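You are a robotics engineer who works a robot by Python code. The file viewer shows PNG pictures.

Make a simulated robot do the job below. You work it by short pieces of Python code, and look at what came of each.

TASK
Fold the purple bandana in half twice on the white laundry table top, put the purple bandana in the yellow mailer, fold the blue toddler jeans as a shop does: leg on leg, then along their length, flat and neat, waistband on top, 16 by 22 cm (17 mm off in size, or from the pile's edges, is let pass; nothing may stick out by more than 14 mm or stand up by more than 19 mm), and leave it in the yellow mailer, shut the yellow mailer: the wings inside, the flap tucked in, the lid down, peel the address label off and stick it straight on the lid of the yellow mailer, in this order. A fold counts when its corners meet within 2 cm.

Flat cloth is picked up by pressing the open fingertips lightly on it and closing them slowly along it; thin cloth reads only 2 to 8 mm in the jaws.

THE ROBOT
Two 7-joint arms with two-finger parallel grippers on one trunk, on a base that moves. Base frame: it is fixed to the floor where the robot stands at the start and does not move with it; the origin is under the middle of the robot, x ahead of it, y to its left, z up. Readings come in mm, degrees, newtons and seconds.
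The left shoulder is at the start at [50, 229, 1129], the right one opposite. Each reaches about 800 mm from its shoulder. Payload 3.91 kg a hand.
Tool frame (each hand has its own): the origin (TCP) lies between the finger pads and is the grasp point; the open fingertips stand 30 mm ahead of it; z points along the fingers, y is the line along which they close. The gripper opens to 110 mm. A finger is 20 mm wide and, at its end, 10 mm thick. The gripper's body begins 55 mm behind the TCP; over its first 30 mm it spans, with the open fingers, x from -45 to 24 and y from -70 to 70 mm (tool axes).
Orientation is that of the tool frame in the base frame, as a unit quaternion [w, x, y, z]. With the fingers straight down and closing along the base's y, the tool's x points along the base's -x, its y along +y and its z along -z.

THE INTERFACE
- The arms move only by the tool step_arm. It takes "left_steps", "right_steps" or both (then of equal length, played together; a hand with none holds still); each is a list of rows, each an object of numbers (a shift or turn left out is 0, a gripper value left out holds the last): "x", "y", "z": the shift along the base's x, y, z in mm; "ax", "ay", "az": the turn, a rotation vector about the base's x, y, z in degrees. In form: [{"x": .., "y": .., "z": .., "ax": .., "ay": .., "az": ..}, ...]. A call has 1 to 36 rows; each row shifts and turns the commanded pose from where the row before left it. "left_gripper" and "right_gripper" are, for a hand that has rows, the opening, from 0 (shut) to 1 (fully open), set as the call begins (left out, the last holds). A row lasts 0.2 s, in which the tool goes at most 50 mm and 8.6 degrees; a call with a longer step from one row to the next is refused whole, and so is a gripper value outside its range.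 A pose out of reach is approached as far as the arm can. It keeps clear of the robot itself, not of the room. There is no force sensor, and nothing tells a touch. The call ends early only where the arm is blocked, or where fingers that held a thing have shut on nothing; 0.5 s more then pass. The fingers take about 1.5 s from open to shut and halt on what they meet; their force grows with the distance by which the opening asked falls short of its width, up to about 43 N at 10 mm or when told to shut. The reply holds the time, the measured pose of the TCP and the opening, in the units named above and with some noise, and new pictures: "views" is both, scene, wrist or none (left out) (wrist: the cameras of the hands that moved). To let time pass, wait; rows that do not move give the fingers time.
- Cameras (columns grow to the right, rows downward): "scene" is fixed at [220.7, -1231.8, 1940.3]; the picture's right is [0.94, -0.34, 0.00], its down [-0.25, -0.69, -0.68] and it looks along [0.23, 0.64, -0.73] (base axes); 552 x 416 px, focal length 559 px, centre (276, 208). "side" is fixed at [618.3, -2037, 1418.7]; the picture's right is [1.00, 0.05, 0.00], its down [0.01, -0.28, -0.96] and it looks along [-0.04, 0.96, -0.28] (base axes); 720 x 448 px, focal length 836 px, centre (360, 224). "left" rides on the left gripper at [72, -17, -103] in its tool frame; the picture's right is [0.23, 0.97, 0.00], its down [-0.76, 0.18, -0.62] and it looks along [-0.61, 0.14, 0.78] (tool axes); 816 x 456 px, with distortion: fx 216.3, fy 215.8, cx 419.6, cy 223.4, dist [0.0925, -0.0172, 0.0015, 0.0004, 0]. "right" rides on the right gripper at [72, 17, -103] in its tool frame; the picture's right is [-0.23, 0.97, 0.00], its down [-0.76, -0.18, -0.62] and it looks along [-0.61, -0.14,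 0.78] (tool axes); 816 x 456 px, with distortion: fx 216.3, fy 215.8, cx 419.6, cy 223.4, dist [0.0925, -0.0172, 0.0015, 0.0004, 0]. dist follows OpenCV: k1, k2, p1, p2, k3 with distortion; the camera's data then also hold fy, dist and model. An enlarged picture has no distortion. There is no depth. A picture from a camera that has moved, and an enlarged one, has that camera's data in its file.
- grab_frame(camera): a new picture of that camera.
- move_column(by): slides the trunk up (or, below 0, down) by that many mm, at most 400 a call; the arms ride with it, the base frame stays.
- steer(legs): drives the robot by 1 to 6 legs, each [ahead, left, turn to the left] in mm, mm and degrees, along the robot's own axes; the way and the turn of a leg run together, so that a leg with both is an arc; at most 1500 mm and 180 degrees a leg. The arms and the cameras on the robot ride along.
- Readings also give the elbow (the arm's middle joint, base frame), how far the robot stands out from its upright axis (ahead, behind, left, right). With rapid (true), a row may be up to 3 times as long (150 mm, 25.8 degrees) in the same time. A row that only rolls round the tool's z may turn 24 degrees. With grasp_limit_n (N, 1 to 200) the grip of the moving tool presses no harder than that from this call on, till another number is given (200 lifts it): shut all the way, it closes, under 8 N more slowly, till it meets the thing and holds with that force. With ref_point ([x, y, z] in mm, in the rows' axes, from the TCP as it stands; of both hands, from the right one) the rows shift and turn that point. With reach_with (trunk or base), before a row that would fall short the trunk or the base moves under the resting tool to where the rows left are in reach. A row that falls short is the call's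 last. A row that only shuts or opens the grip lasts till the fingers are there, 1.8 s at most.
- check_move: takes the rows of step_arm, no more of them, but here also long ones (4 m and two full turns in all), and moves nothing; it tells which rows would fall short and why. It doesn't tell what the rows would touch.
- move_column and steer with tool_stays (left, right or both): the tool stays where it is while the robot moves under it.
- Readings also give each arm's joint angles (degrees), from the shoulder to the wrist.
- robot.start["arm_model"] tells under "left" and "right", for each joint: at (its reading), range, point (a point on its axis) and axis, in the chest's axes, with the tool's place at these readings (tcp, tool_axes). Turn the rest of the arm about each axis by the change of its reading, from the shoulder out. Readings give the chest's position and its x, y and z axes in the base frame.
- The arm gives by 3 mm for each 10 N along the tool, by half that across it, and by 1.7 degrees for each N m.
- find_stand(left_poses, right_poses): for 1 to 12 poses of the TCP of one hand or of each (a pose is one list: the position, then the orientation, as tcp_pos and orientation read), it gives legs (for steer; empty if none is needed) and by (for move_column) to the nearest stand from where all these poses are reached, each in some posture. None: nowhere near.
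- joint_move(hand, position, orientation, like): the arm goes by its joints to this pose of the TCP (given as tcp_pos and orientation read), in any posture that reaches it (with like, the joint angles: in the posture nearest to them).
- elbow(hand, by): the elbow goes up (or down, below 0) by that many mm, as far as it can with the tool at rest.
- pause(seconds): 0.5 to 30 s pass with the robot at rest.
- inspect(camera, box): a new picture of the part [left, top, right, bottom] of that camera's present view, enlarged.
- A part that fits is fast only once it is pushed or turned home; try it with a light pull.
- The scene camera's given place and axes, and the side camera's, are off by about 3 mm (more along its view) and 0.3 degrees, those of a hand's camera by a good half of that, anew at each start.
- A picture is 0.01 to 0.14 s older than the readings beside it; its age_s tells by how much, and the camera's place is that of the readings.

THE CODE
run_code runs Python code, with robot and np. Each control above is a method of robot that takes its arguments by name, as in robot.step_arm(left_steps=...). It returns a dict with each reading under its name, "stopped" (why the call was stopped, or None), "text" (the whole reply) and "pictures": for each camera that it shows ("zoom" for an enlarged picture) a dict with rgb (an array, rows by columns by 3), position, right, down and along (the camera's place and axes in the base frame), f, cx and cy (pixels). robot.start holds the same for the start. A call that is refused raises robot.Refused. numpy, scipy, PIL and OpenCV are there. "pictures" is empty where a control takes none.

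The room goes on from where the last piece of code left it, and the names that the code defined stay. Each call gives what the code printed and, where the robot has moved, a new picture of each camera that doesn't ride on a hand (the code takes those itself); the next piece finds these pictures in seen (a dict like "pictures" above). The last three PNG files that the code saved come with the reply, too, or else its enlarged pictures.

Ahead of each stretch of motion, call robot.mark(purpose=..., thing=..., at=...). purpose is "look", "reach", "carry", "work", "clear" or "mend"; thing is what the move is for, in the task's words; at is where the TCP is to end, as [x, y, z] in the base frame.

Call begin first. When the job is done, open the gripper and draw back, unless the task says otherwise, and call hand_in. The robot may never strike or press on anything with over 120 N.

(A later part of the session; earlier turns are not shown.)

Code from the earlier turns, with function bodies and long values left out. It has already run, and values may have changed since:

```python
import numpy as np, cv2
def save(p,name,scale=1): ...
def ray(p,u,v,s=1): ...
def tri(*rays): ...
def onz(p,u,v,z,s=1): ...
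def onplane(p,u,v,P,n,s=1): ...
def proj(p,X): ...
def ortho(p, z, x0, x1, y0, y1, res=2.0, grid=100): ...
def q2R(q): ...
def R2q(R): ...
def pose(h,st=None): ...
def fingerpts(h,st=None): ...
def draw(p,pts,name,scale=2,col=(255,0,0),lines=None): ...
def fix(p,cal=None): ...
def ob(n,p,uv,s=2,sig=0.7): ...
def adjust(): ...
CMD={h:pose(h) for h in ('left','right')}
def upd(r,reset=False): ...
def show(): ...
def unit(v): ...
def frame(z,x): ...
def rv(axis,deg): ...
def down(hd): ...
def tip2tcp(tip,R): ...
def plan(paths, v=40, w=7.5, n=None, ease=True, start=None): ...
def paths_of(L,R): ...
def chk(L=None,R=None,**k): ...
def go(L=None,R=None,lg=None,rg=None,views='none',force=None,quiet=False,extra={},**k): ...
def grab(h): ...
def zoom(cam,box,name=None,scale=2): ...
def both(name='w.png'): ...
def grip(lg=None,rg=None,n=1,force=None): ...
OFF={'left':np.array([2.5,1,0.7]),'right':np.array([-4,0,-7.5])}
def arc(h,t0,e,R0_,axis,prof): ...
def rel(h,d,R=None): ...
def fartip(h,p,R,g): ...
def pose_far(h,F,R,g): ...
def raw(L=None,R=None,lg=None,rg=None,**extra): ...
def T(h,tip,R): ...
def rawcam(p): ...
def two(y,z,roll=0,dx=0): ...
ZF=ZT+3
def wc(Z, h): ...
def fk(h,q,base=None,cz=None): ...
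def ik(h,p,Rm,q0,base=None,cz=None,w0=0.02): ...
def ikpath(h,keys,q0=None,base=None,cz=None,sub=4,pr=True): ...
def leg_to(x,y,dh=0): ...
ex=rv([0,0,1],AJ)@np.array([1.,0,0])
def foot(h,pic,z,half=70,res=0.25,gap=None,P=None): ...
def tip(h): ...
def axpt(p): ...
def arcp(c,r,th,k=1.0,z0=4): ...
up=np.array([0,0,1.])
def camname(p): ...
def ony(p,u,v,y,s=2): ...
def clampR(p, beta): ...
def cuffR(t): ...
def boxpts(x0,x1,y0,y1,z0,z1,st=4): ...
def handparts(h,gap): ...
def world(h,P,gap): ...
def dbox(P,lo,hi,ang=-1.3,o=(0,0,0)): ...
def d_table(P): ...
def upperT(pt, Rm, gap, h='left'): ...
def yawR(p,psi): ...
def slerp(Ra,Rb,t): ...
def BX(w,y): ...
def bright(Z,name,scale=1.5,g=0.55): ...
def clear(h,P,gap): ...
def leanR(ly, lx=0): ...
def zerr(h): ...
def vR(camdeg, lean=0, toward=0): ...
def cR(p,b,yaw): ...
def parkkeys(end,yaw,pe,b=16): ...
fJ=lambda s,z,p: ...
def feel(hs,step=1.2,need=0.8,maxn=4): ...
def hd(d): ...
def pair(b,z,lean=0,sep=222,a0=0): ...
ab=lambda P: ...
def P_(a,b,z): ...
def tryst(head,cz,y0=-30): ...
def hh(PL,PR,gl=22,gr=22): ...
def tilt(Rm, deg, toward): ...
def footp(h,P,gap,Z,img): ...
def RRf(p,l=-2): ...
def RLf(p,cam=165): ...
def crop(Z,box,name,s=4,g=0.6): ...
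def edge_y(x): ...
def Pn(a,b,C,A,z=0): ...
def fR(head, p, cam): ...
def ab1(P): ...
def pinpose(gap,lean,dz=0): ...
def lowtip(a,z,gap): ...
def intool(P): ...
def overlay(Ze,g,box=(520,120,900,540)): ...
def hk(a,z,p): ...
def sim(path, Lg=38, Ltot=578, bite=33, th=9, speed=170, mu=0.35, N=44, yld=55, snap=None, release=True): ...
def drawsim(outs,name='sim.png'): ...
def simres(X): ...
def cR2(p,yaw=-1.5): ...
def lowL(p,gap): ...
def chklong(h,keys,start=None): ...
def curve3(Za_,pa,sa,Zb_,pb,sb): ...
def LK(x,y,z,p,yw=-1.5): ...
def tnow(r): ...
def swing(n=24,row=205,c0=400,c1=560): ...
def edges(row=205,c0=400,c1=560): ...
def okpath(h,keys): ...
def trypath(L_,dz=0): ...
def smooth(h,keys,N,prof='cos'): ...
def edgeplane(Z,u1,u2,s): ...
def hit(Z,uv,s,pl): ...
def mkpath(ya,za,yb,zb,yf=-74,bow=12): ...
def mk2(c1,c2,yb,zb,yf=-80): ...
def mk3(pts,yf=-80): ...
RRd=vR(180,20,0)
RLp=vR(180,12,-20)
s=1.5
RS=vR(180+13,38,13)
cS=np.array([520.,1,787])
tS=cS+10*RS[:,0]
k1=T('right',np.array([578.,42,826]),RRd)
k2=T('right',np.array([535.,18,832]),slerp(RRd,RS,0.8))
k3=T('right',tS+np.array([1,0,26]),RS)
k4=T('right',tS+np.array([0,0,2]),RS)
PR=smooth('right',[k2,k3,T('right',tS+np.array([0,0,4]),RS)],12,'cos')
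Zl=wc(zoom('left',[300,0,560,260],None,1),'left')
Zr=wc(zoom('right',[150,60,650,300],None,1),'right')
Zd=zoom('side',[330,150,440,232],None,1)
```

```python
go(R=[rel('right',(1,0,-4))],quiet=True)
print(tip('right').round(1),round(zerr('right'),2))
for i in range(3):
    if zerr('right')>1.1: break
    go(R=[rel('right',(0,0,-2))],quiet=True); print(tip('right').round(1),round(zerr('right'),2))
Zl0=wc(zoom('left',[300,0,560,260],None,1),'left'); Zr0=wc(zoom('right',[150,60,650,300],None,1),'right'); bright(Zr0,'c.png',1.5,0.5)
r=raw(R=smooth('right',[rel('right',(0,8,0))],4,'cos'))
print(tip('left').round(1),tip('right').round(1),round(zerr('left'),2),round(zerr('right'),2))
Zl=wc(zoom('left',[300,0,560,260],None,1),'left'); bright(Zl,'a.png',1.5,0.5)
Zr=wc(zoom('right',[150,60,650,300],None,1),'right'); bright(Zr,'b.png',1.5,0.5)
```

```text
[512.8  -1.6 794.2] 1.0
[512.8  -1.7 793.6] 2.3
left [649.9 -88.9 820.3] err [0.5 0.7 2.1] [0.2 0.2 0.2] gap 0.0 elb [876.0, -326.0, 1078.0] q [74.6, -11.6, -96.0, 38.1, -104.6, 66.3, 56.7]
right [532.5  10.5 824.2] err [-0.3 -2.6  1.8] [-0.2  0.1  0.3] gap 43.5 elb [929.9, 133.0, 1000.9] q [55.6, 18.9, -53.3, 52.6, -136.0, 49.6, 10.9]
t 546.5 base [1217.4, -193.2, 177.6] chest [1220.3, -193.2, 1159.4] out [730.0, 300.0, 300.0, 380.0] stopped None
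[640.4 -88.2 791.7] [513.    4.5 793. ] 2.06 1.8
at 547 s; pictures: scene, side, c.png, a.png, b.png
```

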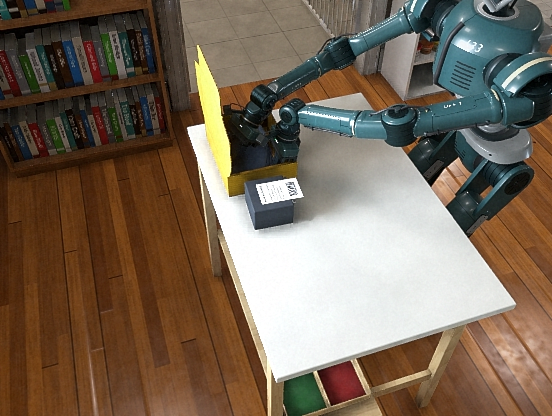

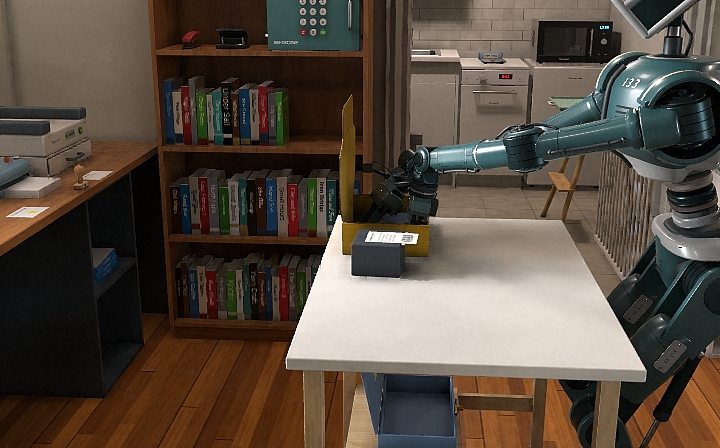

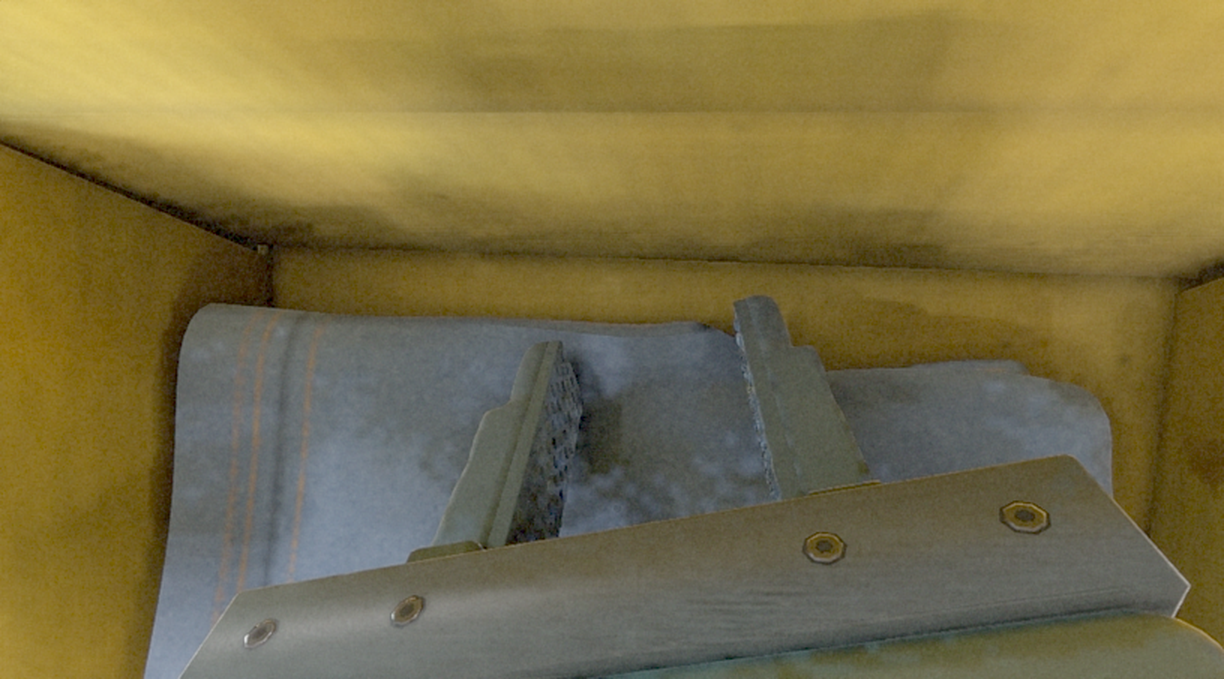

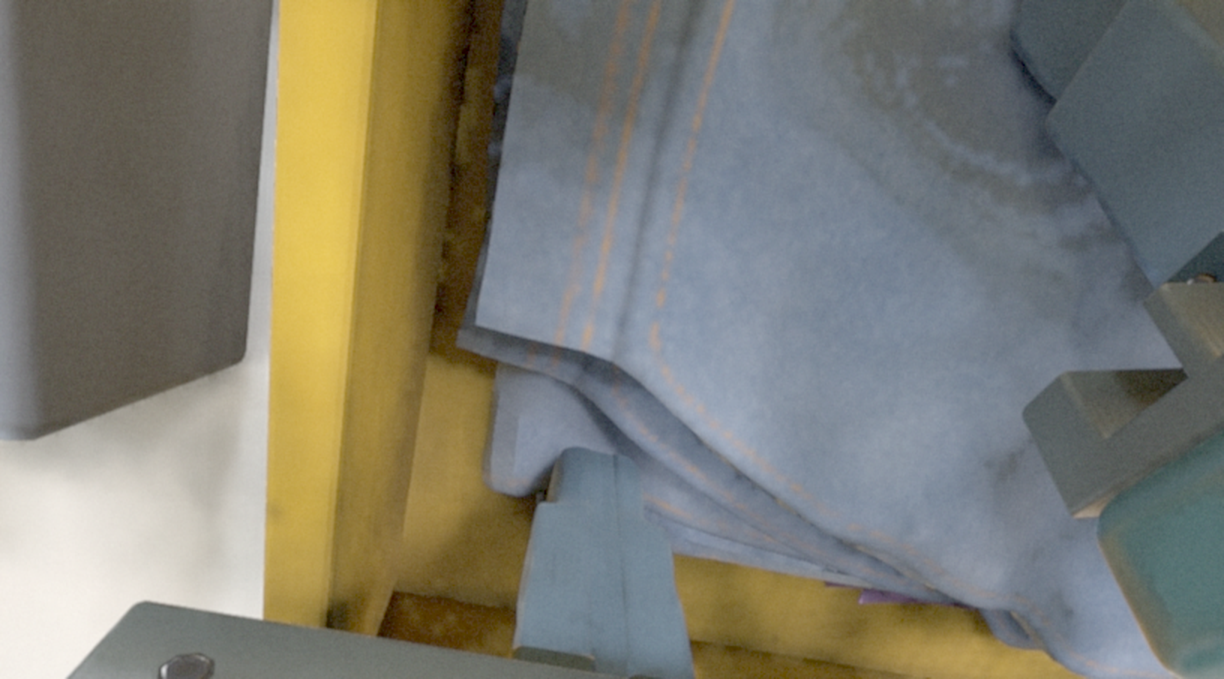

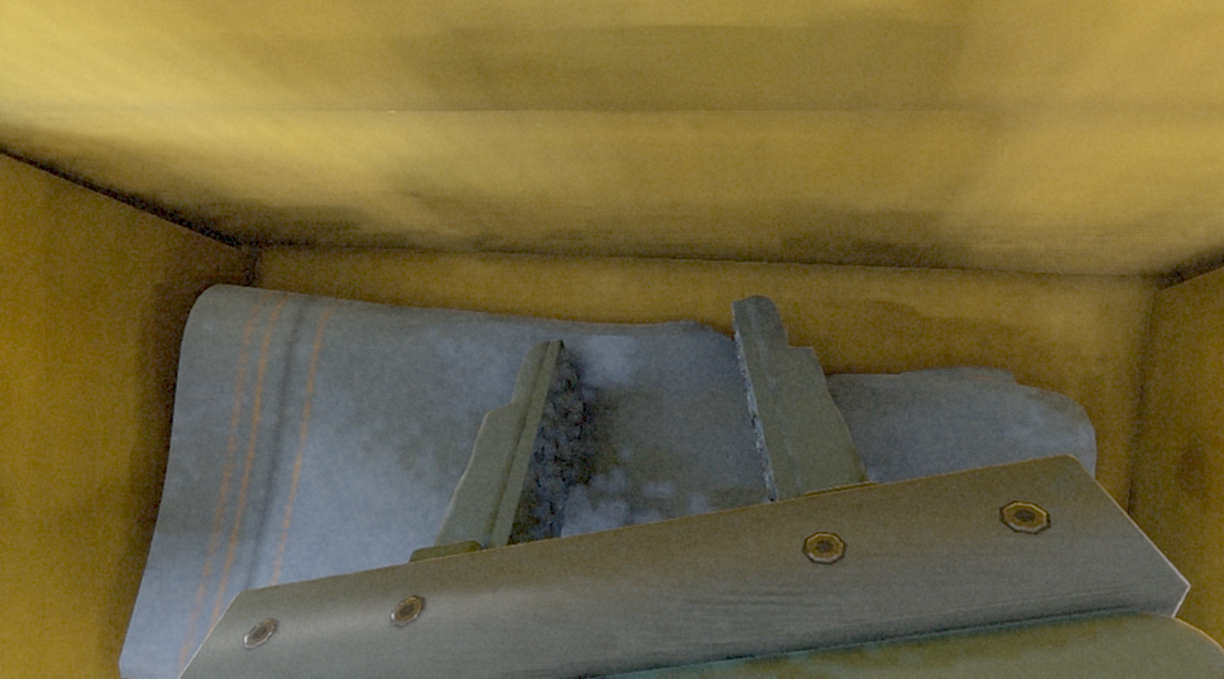

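```python
def about(P,c,Rd,d=(0,0,0)): return (c+Rd@(P[0]-c)+np.array(d,float), Rd@P[1])
p0,R0=CMD['right']; cp=p0+30*R0[:,2]-10*R0[:,0]+27*R0[:,1]*np.sign(R0[1,1]); print(cp+OFF['right'])
ka=about(CMD['right'],cp,rv(ex,2.0),(0,0,-0.3))
kb=about(ka,cp,rv(up,5.0),(0,4,0))
r=raw(R=[ka]+smooth('right',[ka,kb],5,'cos')[1:])
print(tip('left').round(1),tip('right').round(1),round(zerr('left'),2),round(zerr('right'),2))
Zl=wc(zoom('left',[300,0,560,260],None,1),'left'); bright(Zl,'a.png',1.5,0.5)
Zr=wc(zoom('right',[150,60,650,300],None,1),'right'); bright(Zr,'b.png',1.5,0.5)
```

```text
[514.92632153  35.30799175 785.        ]
left [650.  -88.9 820.4] err [0.6 0.7 2.2] [0.3 0.2 0.1] gap 0.0 elb [876.0, -326.0, 1078.0] q [74.6, -11.6, -96.0, 38.1, -104.6, 66.3, 56.7]
right [533.9  14.3 824.8] err [-1.  -3.3  3.5] [-0.5  0.4 -0.3] gap 43.9 elb [931.0, 139.2, 1002.9] q [55.9, 19.9, -53.8, 52.5, -132.6, 49.0, 4.2]
t 548.2 base [1217.4, -193.2, 177.6] chest [1220.5, -193.3, 1159.4] out [730.0, 300.0, 300.0, 390.0] stopped None
[640.5 -88.1 791.8] [514.6   7.6 793.6] 2.16 3.54
at 549 s; pictures: scene, side, a.png, b.png
```

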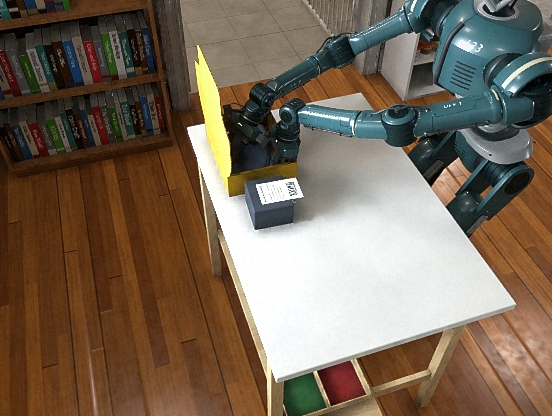

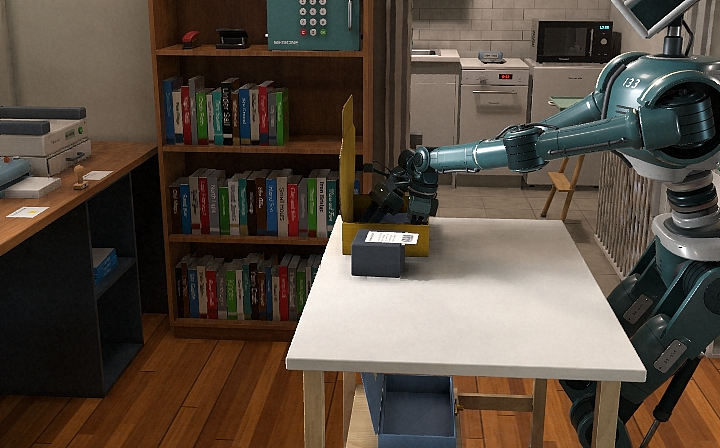

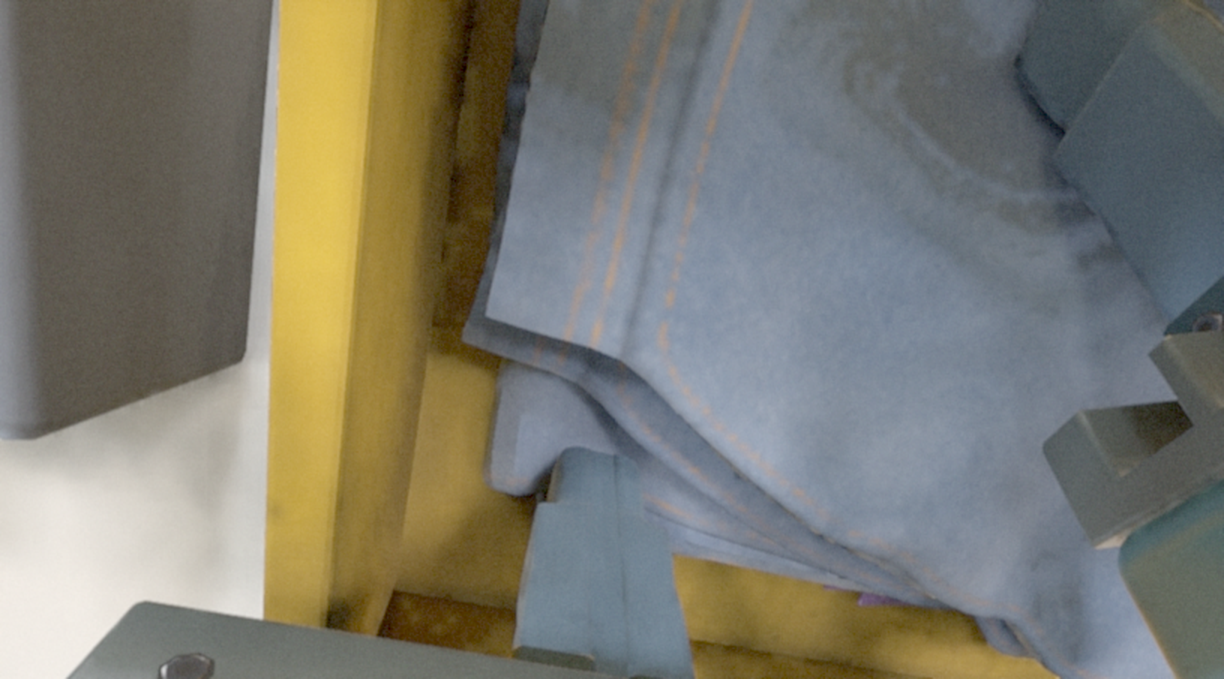

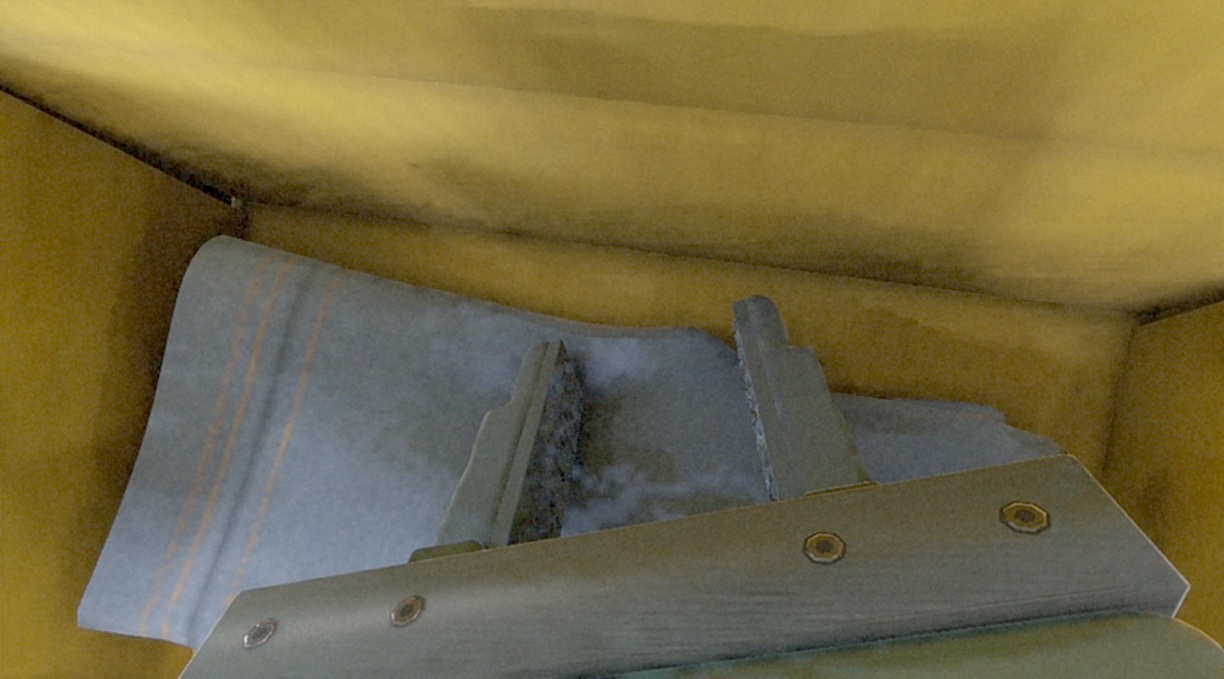

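```python
robot.mark(purpose='work', thing='blue toddler jeans', at=[650,-111,820])
kw=T('right',np.array([572.,30,862]),RRd)
kk=[rel('right',(8,2,24)),T('right',np.array([545.,20,845]),slerp(CMD['right'][1],RRd,0.45)),kw]
PR=smooth('right',kk,11,'cos')
print([hh(CMD['left'],b,0,44)[0] for b in PR], [clear('right',b,44)['lid'][0] for b in PR])
print(clear('left',rel('left',(0,-22,2)),0))
```

```text
[25, 25, 25, 25, 25, 24, 24, 25, 25, 25, 25] [7, 8, 11, 17, 18, 21, 23, 26, 27, 28, 28]
{'wall-y': (-4, 'f-'), 'wall+y': (186, 'rail'), 'front': (7, 'back'), 'lid': (74, 'cam'), 'disp': (16, 'rail')}
at 549 s; pictures: none, as the robot has not moved
```

```python
r=raw(R=PR)
Zr0=wc(zoom('right',[180,40,580,290],None,1),'right'); bright(Zr0,'c.png',1.6,0.5)
r=raw(L=smooth('left',[rel('left',(0.5,-12,0))],5,'cos'))
print(tip('left').round(1),round(zerr('left'),2))
Zl=wc(zoom('left',[300,0,560,260],None,1),'left'); bright(Zl,'a.png',1.5,0.5)
Zr=wc(zoom('right',[180,40,580,290],None,1),'right'); bright(Zr,'b.png',1.6,0.5)
```

```text
left [649.7 -88.8 820.2] err [0.3 0.8 2. ] [0.2 0.2 0.2] gap 0.0 elb [876.0, -326.0, 1078.0] q [74.6, -11.6, -96.0, 38.1, -104.6, 66.3, 56.7]
right [583.6  30.5 897.4] err [-0.2 -1.2 -0.4] [0.3 0.2 0.2] gap 43.5 elb [919.8, 153.0, 1033.0] q [61.9, 22.5, -51.6, 64.5, -134.6, 82.5, 26.9]
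t 551.1 base [1217.4, -193.2, 177.6] chest [1220.1, -192.9, 1159.7] out [700.0, 300.0, 300.0, 410.0] stopped None
left [ 650.1 -100.5  820.1] err [0.2 1.1 1.9] [0.3 0.2 0.1] gap 0.0 elb [870.7, -342.2, 1078.1] q [74.9, -8.5, -96.2, 42.5, -105.0, 66.3, 58.0]
right [583.7  31.  896.9] err [-0.1 -0.7 -0.9] [0.3 0.  0.3] gap 43.5 elb [919.8, 153.0, 1033.0] q [61.8, 22.5, -51.6, 64.5, -134.6, 82.5, 26.9]
t 552.3 base [1217.4, -193.2, 177.6] chest [1220.1, -192.8, 1159.7] out [700.0, 300.0, 300.0, 410.0] stopped None
[640.6 -99.7 791.5] 1.86
at 552 s; pictures: scene, side, c.png, a.png, b.png
```

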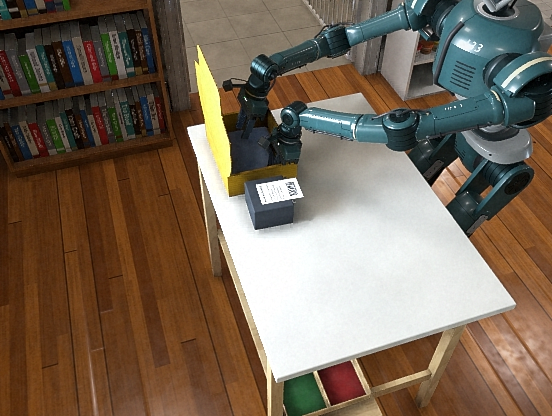

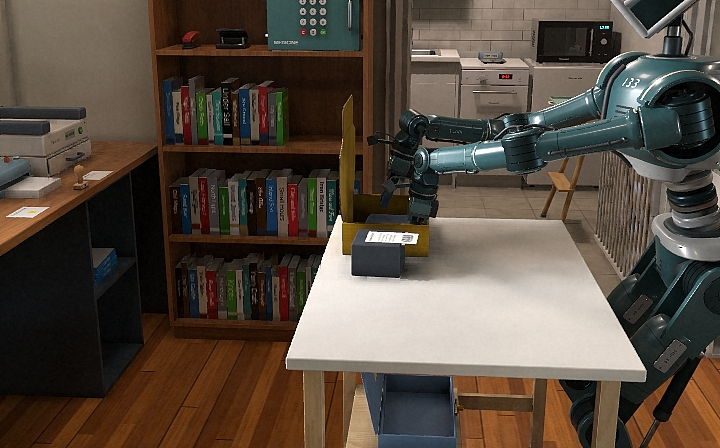

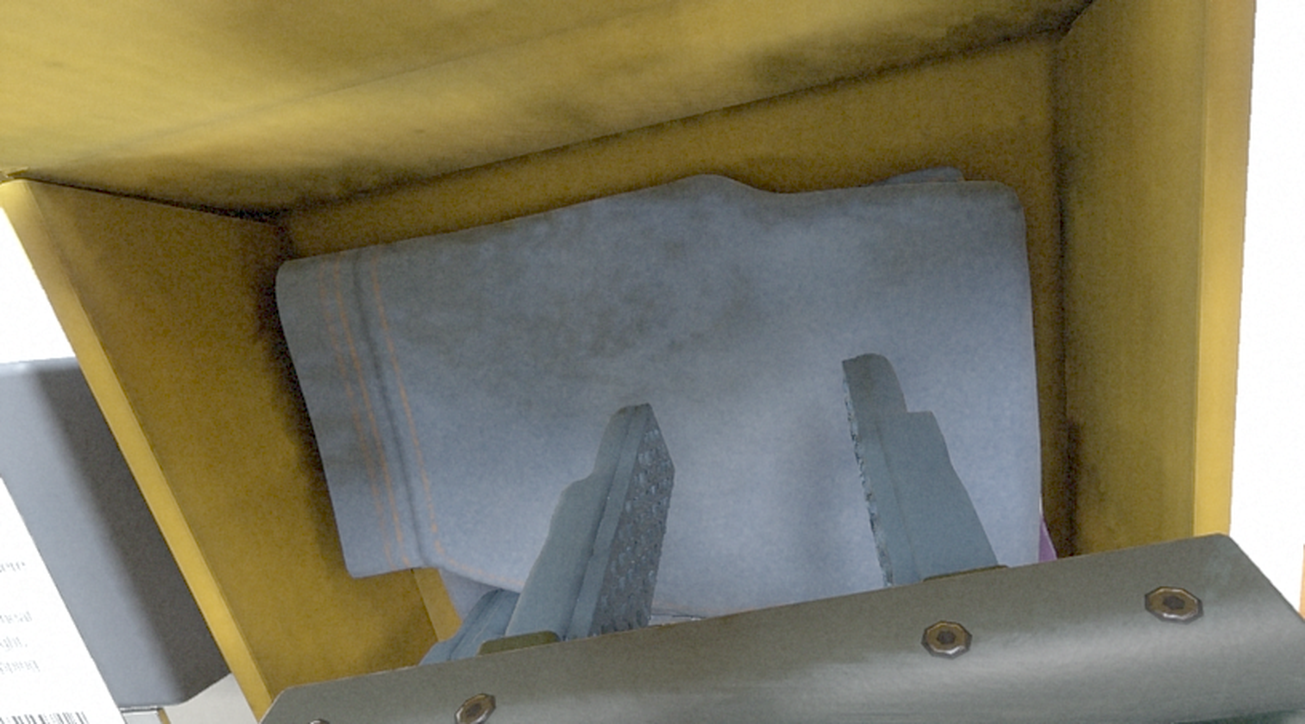

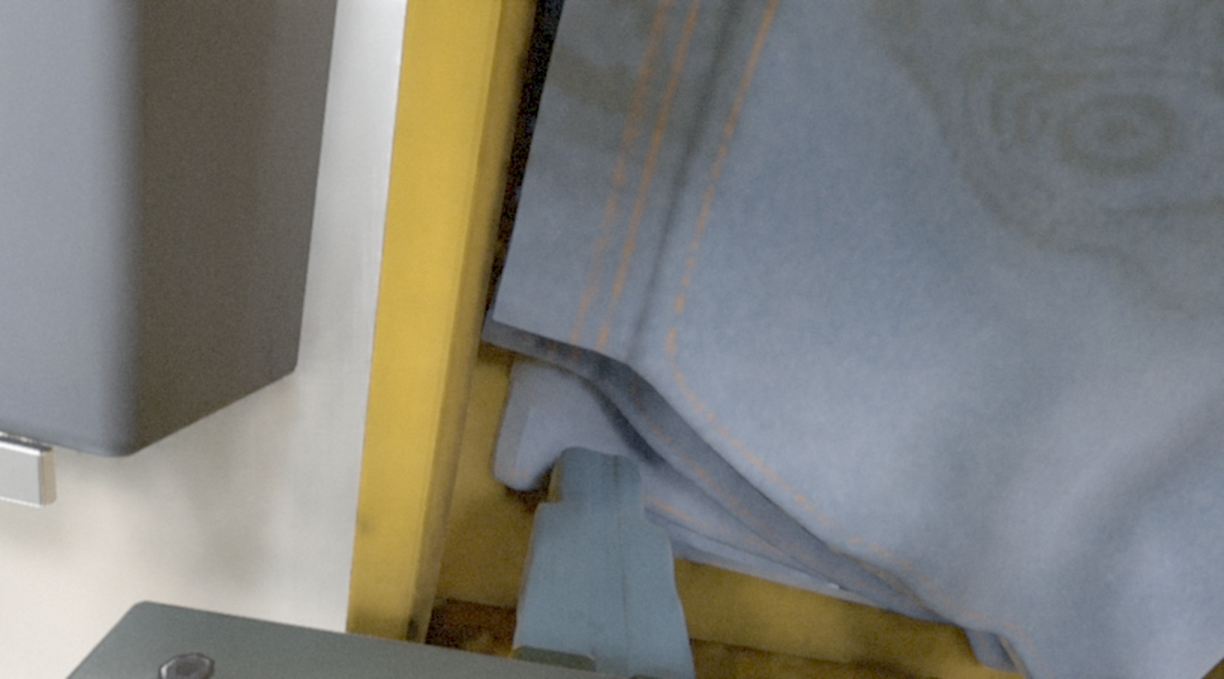

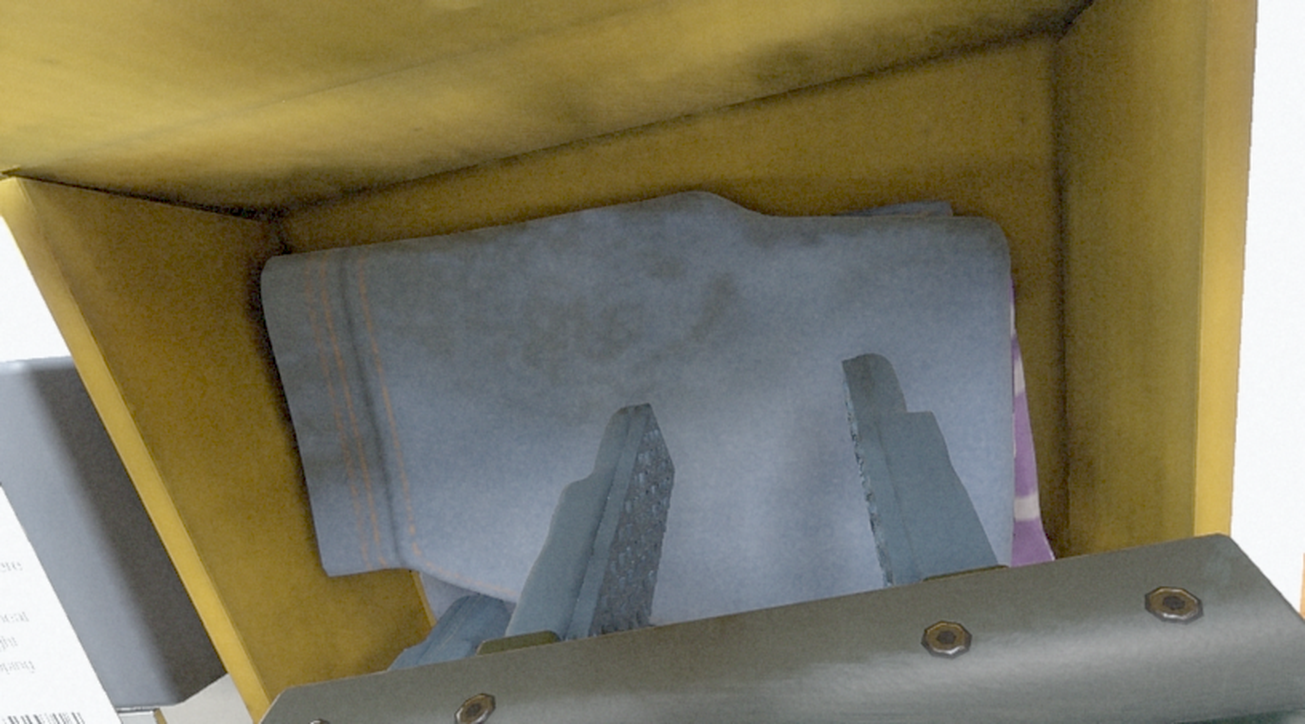

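```python
s=1.6
print('before')
for uv in [(1022,205),(1030,330),(1041,480),(1038,560)]: print(' nose2',onz(Zr0,*uv,810,s).round(1))
for uv in [(277,280),(305,400),(348,575)]: print(' waist',onz(Zr0,*uv,820,s).round(1))
for uv in [(290,260),(500,220),(710,176),(780,193),(950,168)]: print(' seam',onz(Zr0,*uv,797,s).round(1))
print('after')
for uv in [(1007,240),(1011,330),(1014,480),(1010,560)]: print(' nose2',onz(Zr,*uv,810,s).round(1))
for uv in [(261,275),(286,400),(326,575)]: print(' waist',onz(Zr,*uv,820,s).round(1))
for uv in [(275,256),(500,226),(695,192),(770,215),(947,202)]: print(' seam',onz(Zr,*uv,797,s).round(1))
for uv in [(1015,290),(1030,440),(1054,555)]: print(' bandana',onz(Zr,*uv,783,s).round(1))
s=1.5
print('L waist up',onz(Zl,493,320,822,s).round(1),onz(Zl,562,5,820,s).round(1),'low',onz(Zl,481,338,812,s).round(1))
print('L fold1',onz(Zl,494,465,798,s).round(1),onz(Zl,513,365,798,s).round(1))
print('L wall foot',onz(Zl,432,600,ZF,s).round(1),onz(Zl,480,350,ZF,s).round(1))
```

```text
before
 nose2 [535.4 108.8 810. ]
 nose2 [569.  108.2 810. ]
 nose2 [614.7 107.8 810. ]
 nose2 [641.5 104.8 810. ]
 waist [ 509.2 -103.5  820. ]
 waist [ 543.2 -110.4  820. ]
 waist [ 600.9 -121.3  820. ]
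 seam [ 499.8 -114.2  797. ]
 seam [503.9 -42.  797. ]
 seam [506.7  24.9 797. ]
 seam [515.8  44.3 797. ]
 seam [520.3  93.7 797. ]
after
 nose2 [543.5 103.9 810. ]
 nose2 [567.8 102.8 810. ]
 nose2 [613.1  99.7 810. ]
 nose2 [639.7  96.1 810. ]
 waist [ 507.1 -107.3  820. ]
 waist [ 542.2 -116.   820. ]
 waist [ 599.5 -128.5  820. ]
 seam [ 497.9 -118.3  797. ]
 seam [505.8 -42.4 797. ]
 seam [510.1  19.5 797. ]
 seam [521.1  40.2 797. ]
 seam [529.1  91.7 797. ]
 bandana [558.3 112.8 783. ]
 bandana [608.4 113.4 783. ]
 bandana [652.8 118.4 783. ]
L waist up [ 604.5 -130.2  822. ] [ 559.5 -126.9  820. ] low [ 609.1 -132.   812. ]
L fold1 [ 638.4 -125.1  798. ] [ 614.8 -124.6  798. ]
L wall foot [ 688.5 -136.2  780.6] [ 615.6 -132.4  780.6]
at 552 s; pictures: none, as the robot has not moved
```

```python
print(clear('left',rel('left',(3,-8.5,2)),0))
r=raw(L=smooth('left',[rel('left',(3,-8.5,0))],4,'cos'))
print(tip('left').round(1),round(zerr('left'),2))
Zl=wc(zoom('left',[300,0,560,260],None,1),'left'); bright(Zl,'a.png',1.5,0.5)
Zr=wc(zoom('right',[180,40,580,290],None,1),'right'); bright(Zr,'b.png',1.6,0.5)
Zs=zoom('scene',[215,110,305,190],None,1); bright(Zs,'c.png',2,0.55)
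```

```text
{'wall-y': (-2, 'f-'), 'wall+y': (185, 'rail'), 'front': (8, 'back'), 'lid': (77, 'cam'), 'disp': (16, 'rail')}
left [ 653.2 -109.4  819.3] err [0.3 0.7 1.1] [0.3 0.2 0.1] gap 0.0 elb [867.0, -355.9, 1079.1] q [75.0, -6.0, -96.6, 46.6, -105.4, 66.4, 59.7]
right [583.6  30.9 896.9] err [-0.2 -0.8 -0.9] [0.3 0.  0.3] gap 43.5 elb [919.8, 153.0, 1033.0] q [61.8, 22.5, -51.6, 64.5, -134.6, 82.5, 26.9]
t 553.4 base [1217.4, -193.2, 177.6] chest [1220.0, -192.9, 1159.7] out [700.0, 300.0, 300.0, 410.0] stopped None
[ 643.7 -108.6  790.7] 1.06
at 553 s; pictures: scene, side, a.png, b.png, c.png
```

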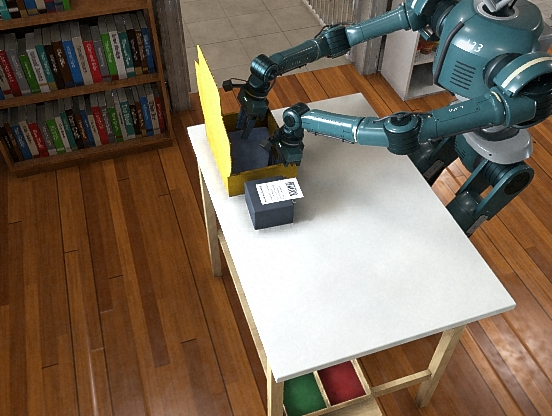

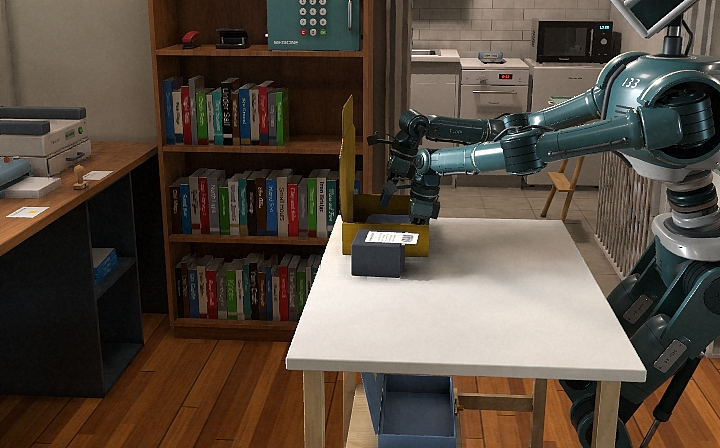

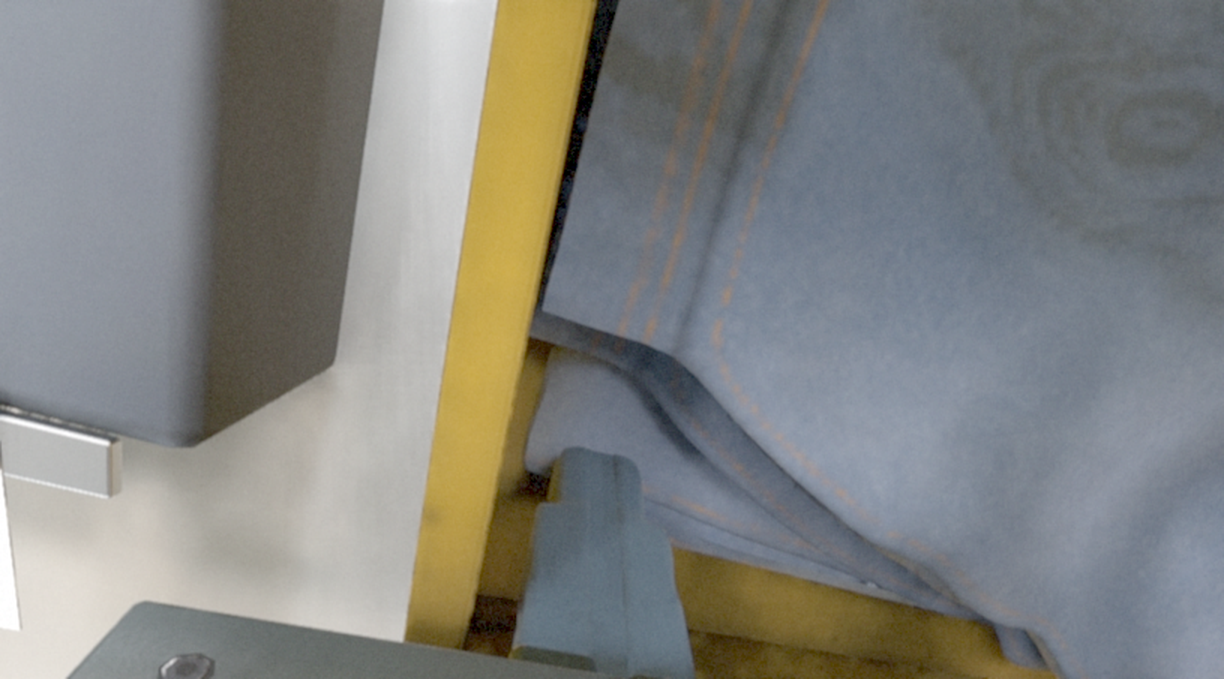

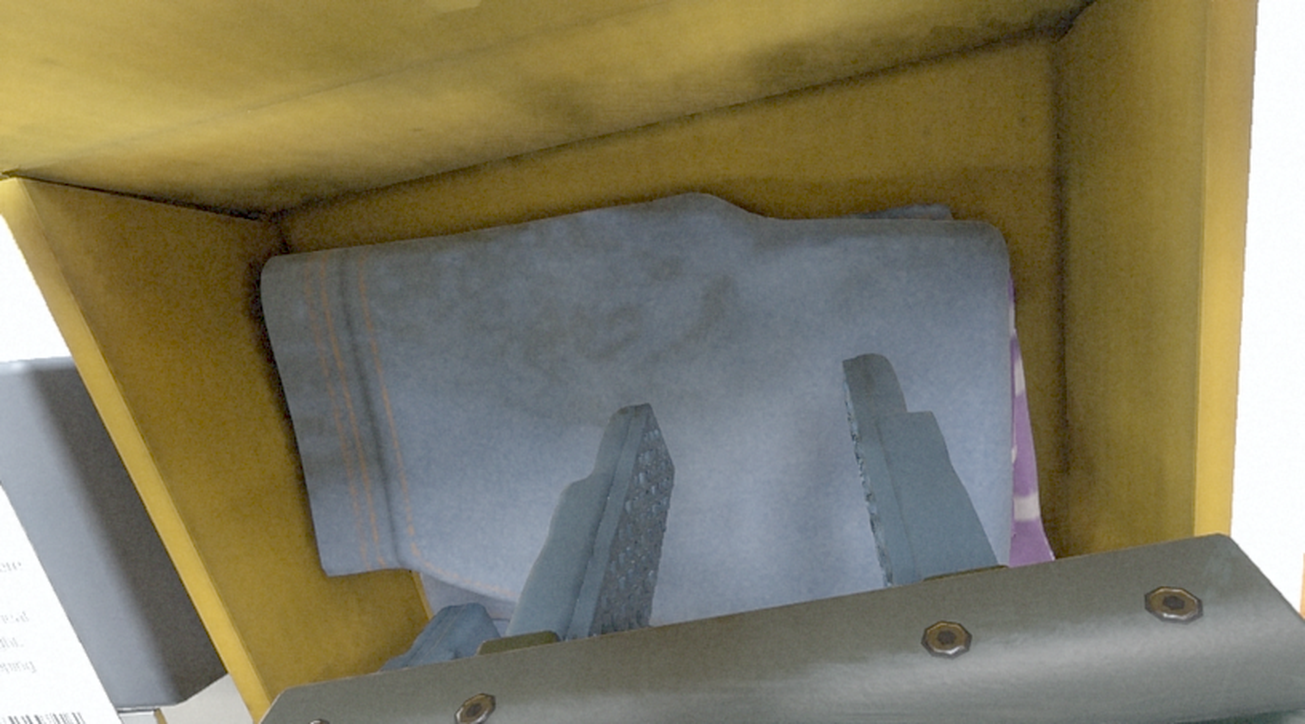

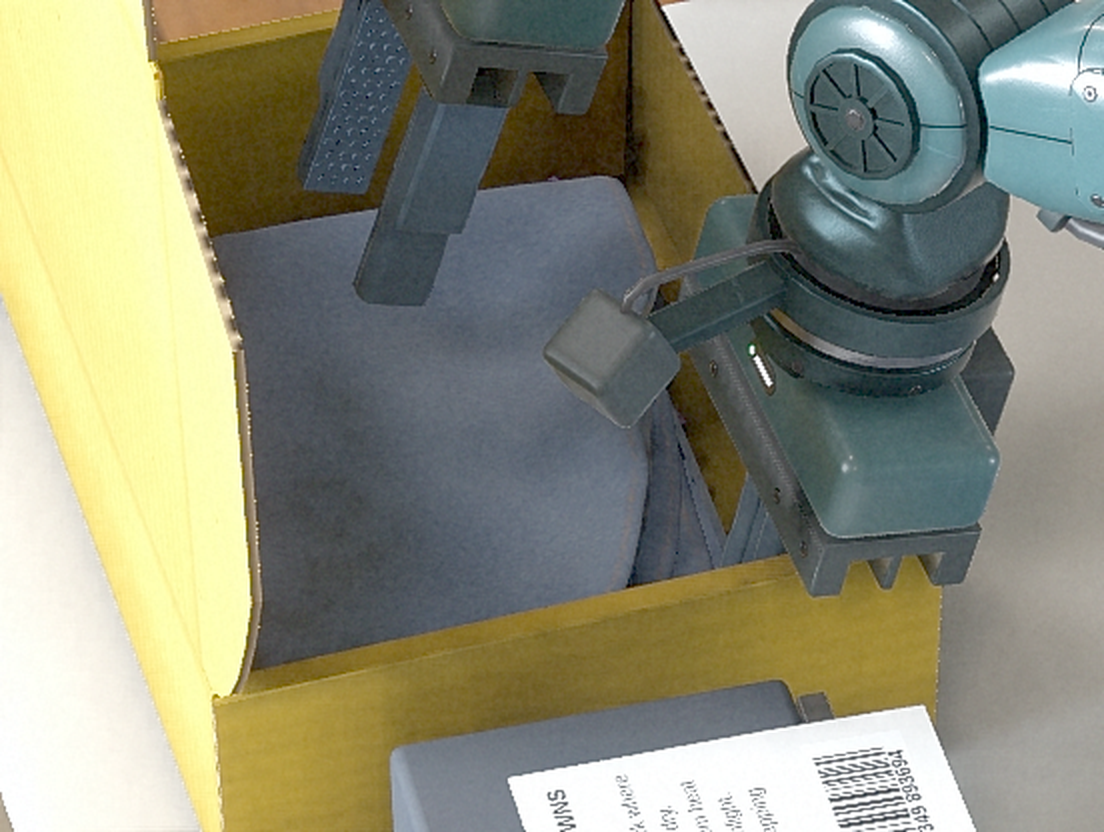

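```python
robot.mark(purpose='mend', thing='blue toddler jeans', at=[641,-111,818])
keys=[T('left',np.array([643.,-107,806]),RLp),T('left',np.array([635.,-103,807]),RLp),T('left',np.array([632.5,-102,788.5]),RLp)]
r=raw(L=smooth('left',keys,7,'cos'))
print(tip('left').round(1),round(zerr('left'),2))
Zl0=wc(zoom('left',[300,0,560,260],None,1),'left'); bright(Zl0,'c.png',1.5,0.5)
```

```text
left [ 642.1 -101.9  820.2] err [0.2 0.7 3.1] [0.3 0.2 0.1] gap 0.0 elb [873.0, -335.2, 1078.1] q [74.7, -10.0, -95.7, 38.5, -104.3, 66.0, 55.3]
right [583.8  30.8 897.3] err [ 0.  -0.9 -0.5] [0.3 0.1 0.3] gap 43.5 elb [919.8, 153.0, 1033.0] q [61.8, 22.5, -51.6, 64.5, -134.6, 82.5, 26.9]
t 555.1 base [1217.4, -193.2, 177.6] chest [1220.3, -193.0, 1159.9] out [700.0, 300.0, 300.0, 410.0] stopped None
[ 632.6 -101.1  791.6] 3.06
at 555 s; pictures: scene, side, c.png
```

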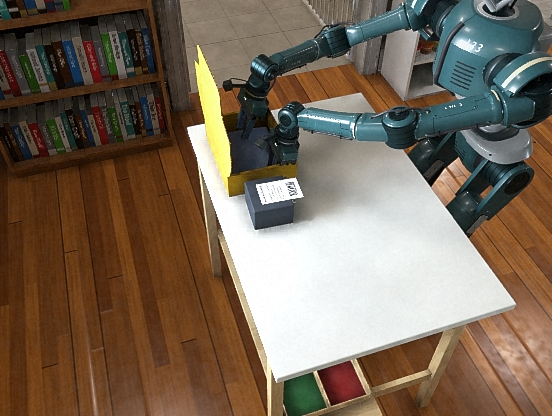

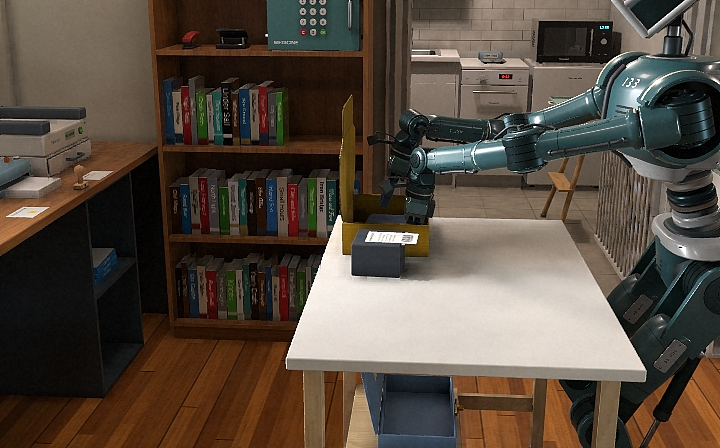

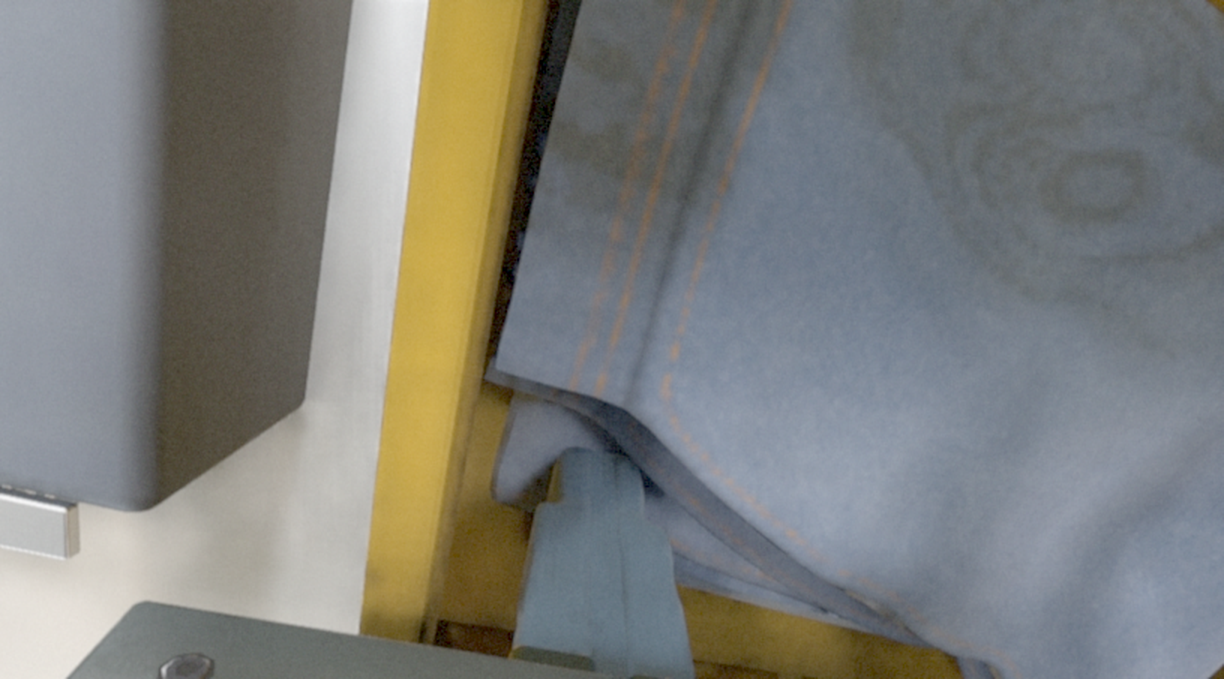

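```python
r=raw(L=smooth('left',[rel('left',(0.5,-9.5,0))],5,'cos'))
print(tip('left').round(1),round(zerr('left'),2))
Zl=wc(zoom('left',[300,0,560,260],None,1),'left'); bright(Zl,'a.png',1.5,0.5)
Zr=wc(zoom('right',[180,40,580,290],None,1),'right'); bright(Zr,'b.png',1.6,0.5)
Zs=zoom('scene',[215,110,305,190],None,1); bright(Zs,'c.png',2,0.55)
```

```text
left [ 642.5 -108.8  820.3] err [0.1 3.3 3.2] [ 0.2  0.1 -0.2] gap 0.0 elb [870.0, -344.1, 1079.1] q [74.9, -8.2, -95.8, 41.0, -104.3, 66.1, 55.7]
right [583.8  30.9 897. ] err [ 0.  -0.8 -0.8] [0.3 0.1 0.3] gap 43.5 elb [919.8, 153.0, 1033.0] q [61.8, 22.5, -51.6, 64.5, -134.6, 82.5, 26.9]
t 556.3 base [1217.4, -193.2, 177.6] chest [1220.2, -192.8, 1159.8] out [700.0, 300.0, 300.0, 410.0] stopped None
[ 633.1 -108.   791.7] 3.16
at 557 s; pictures: scene, side, a.png, b.png, c.png
```

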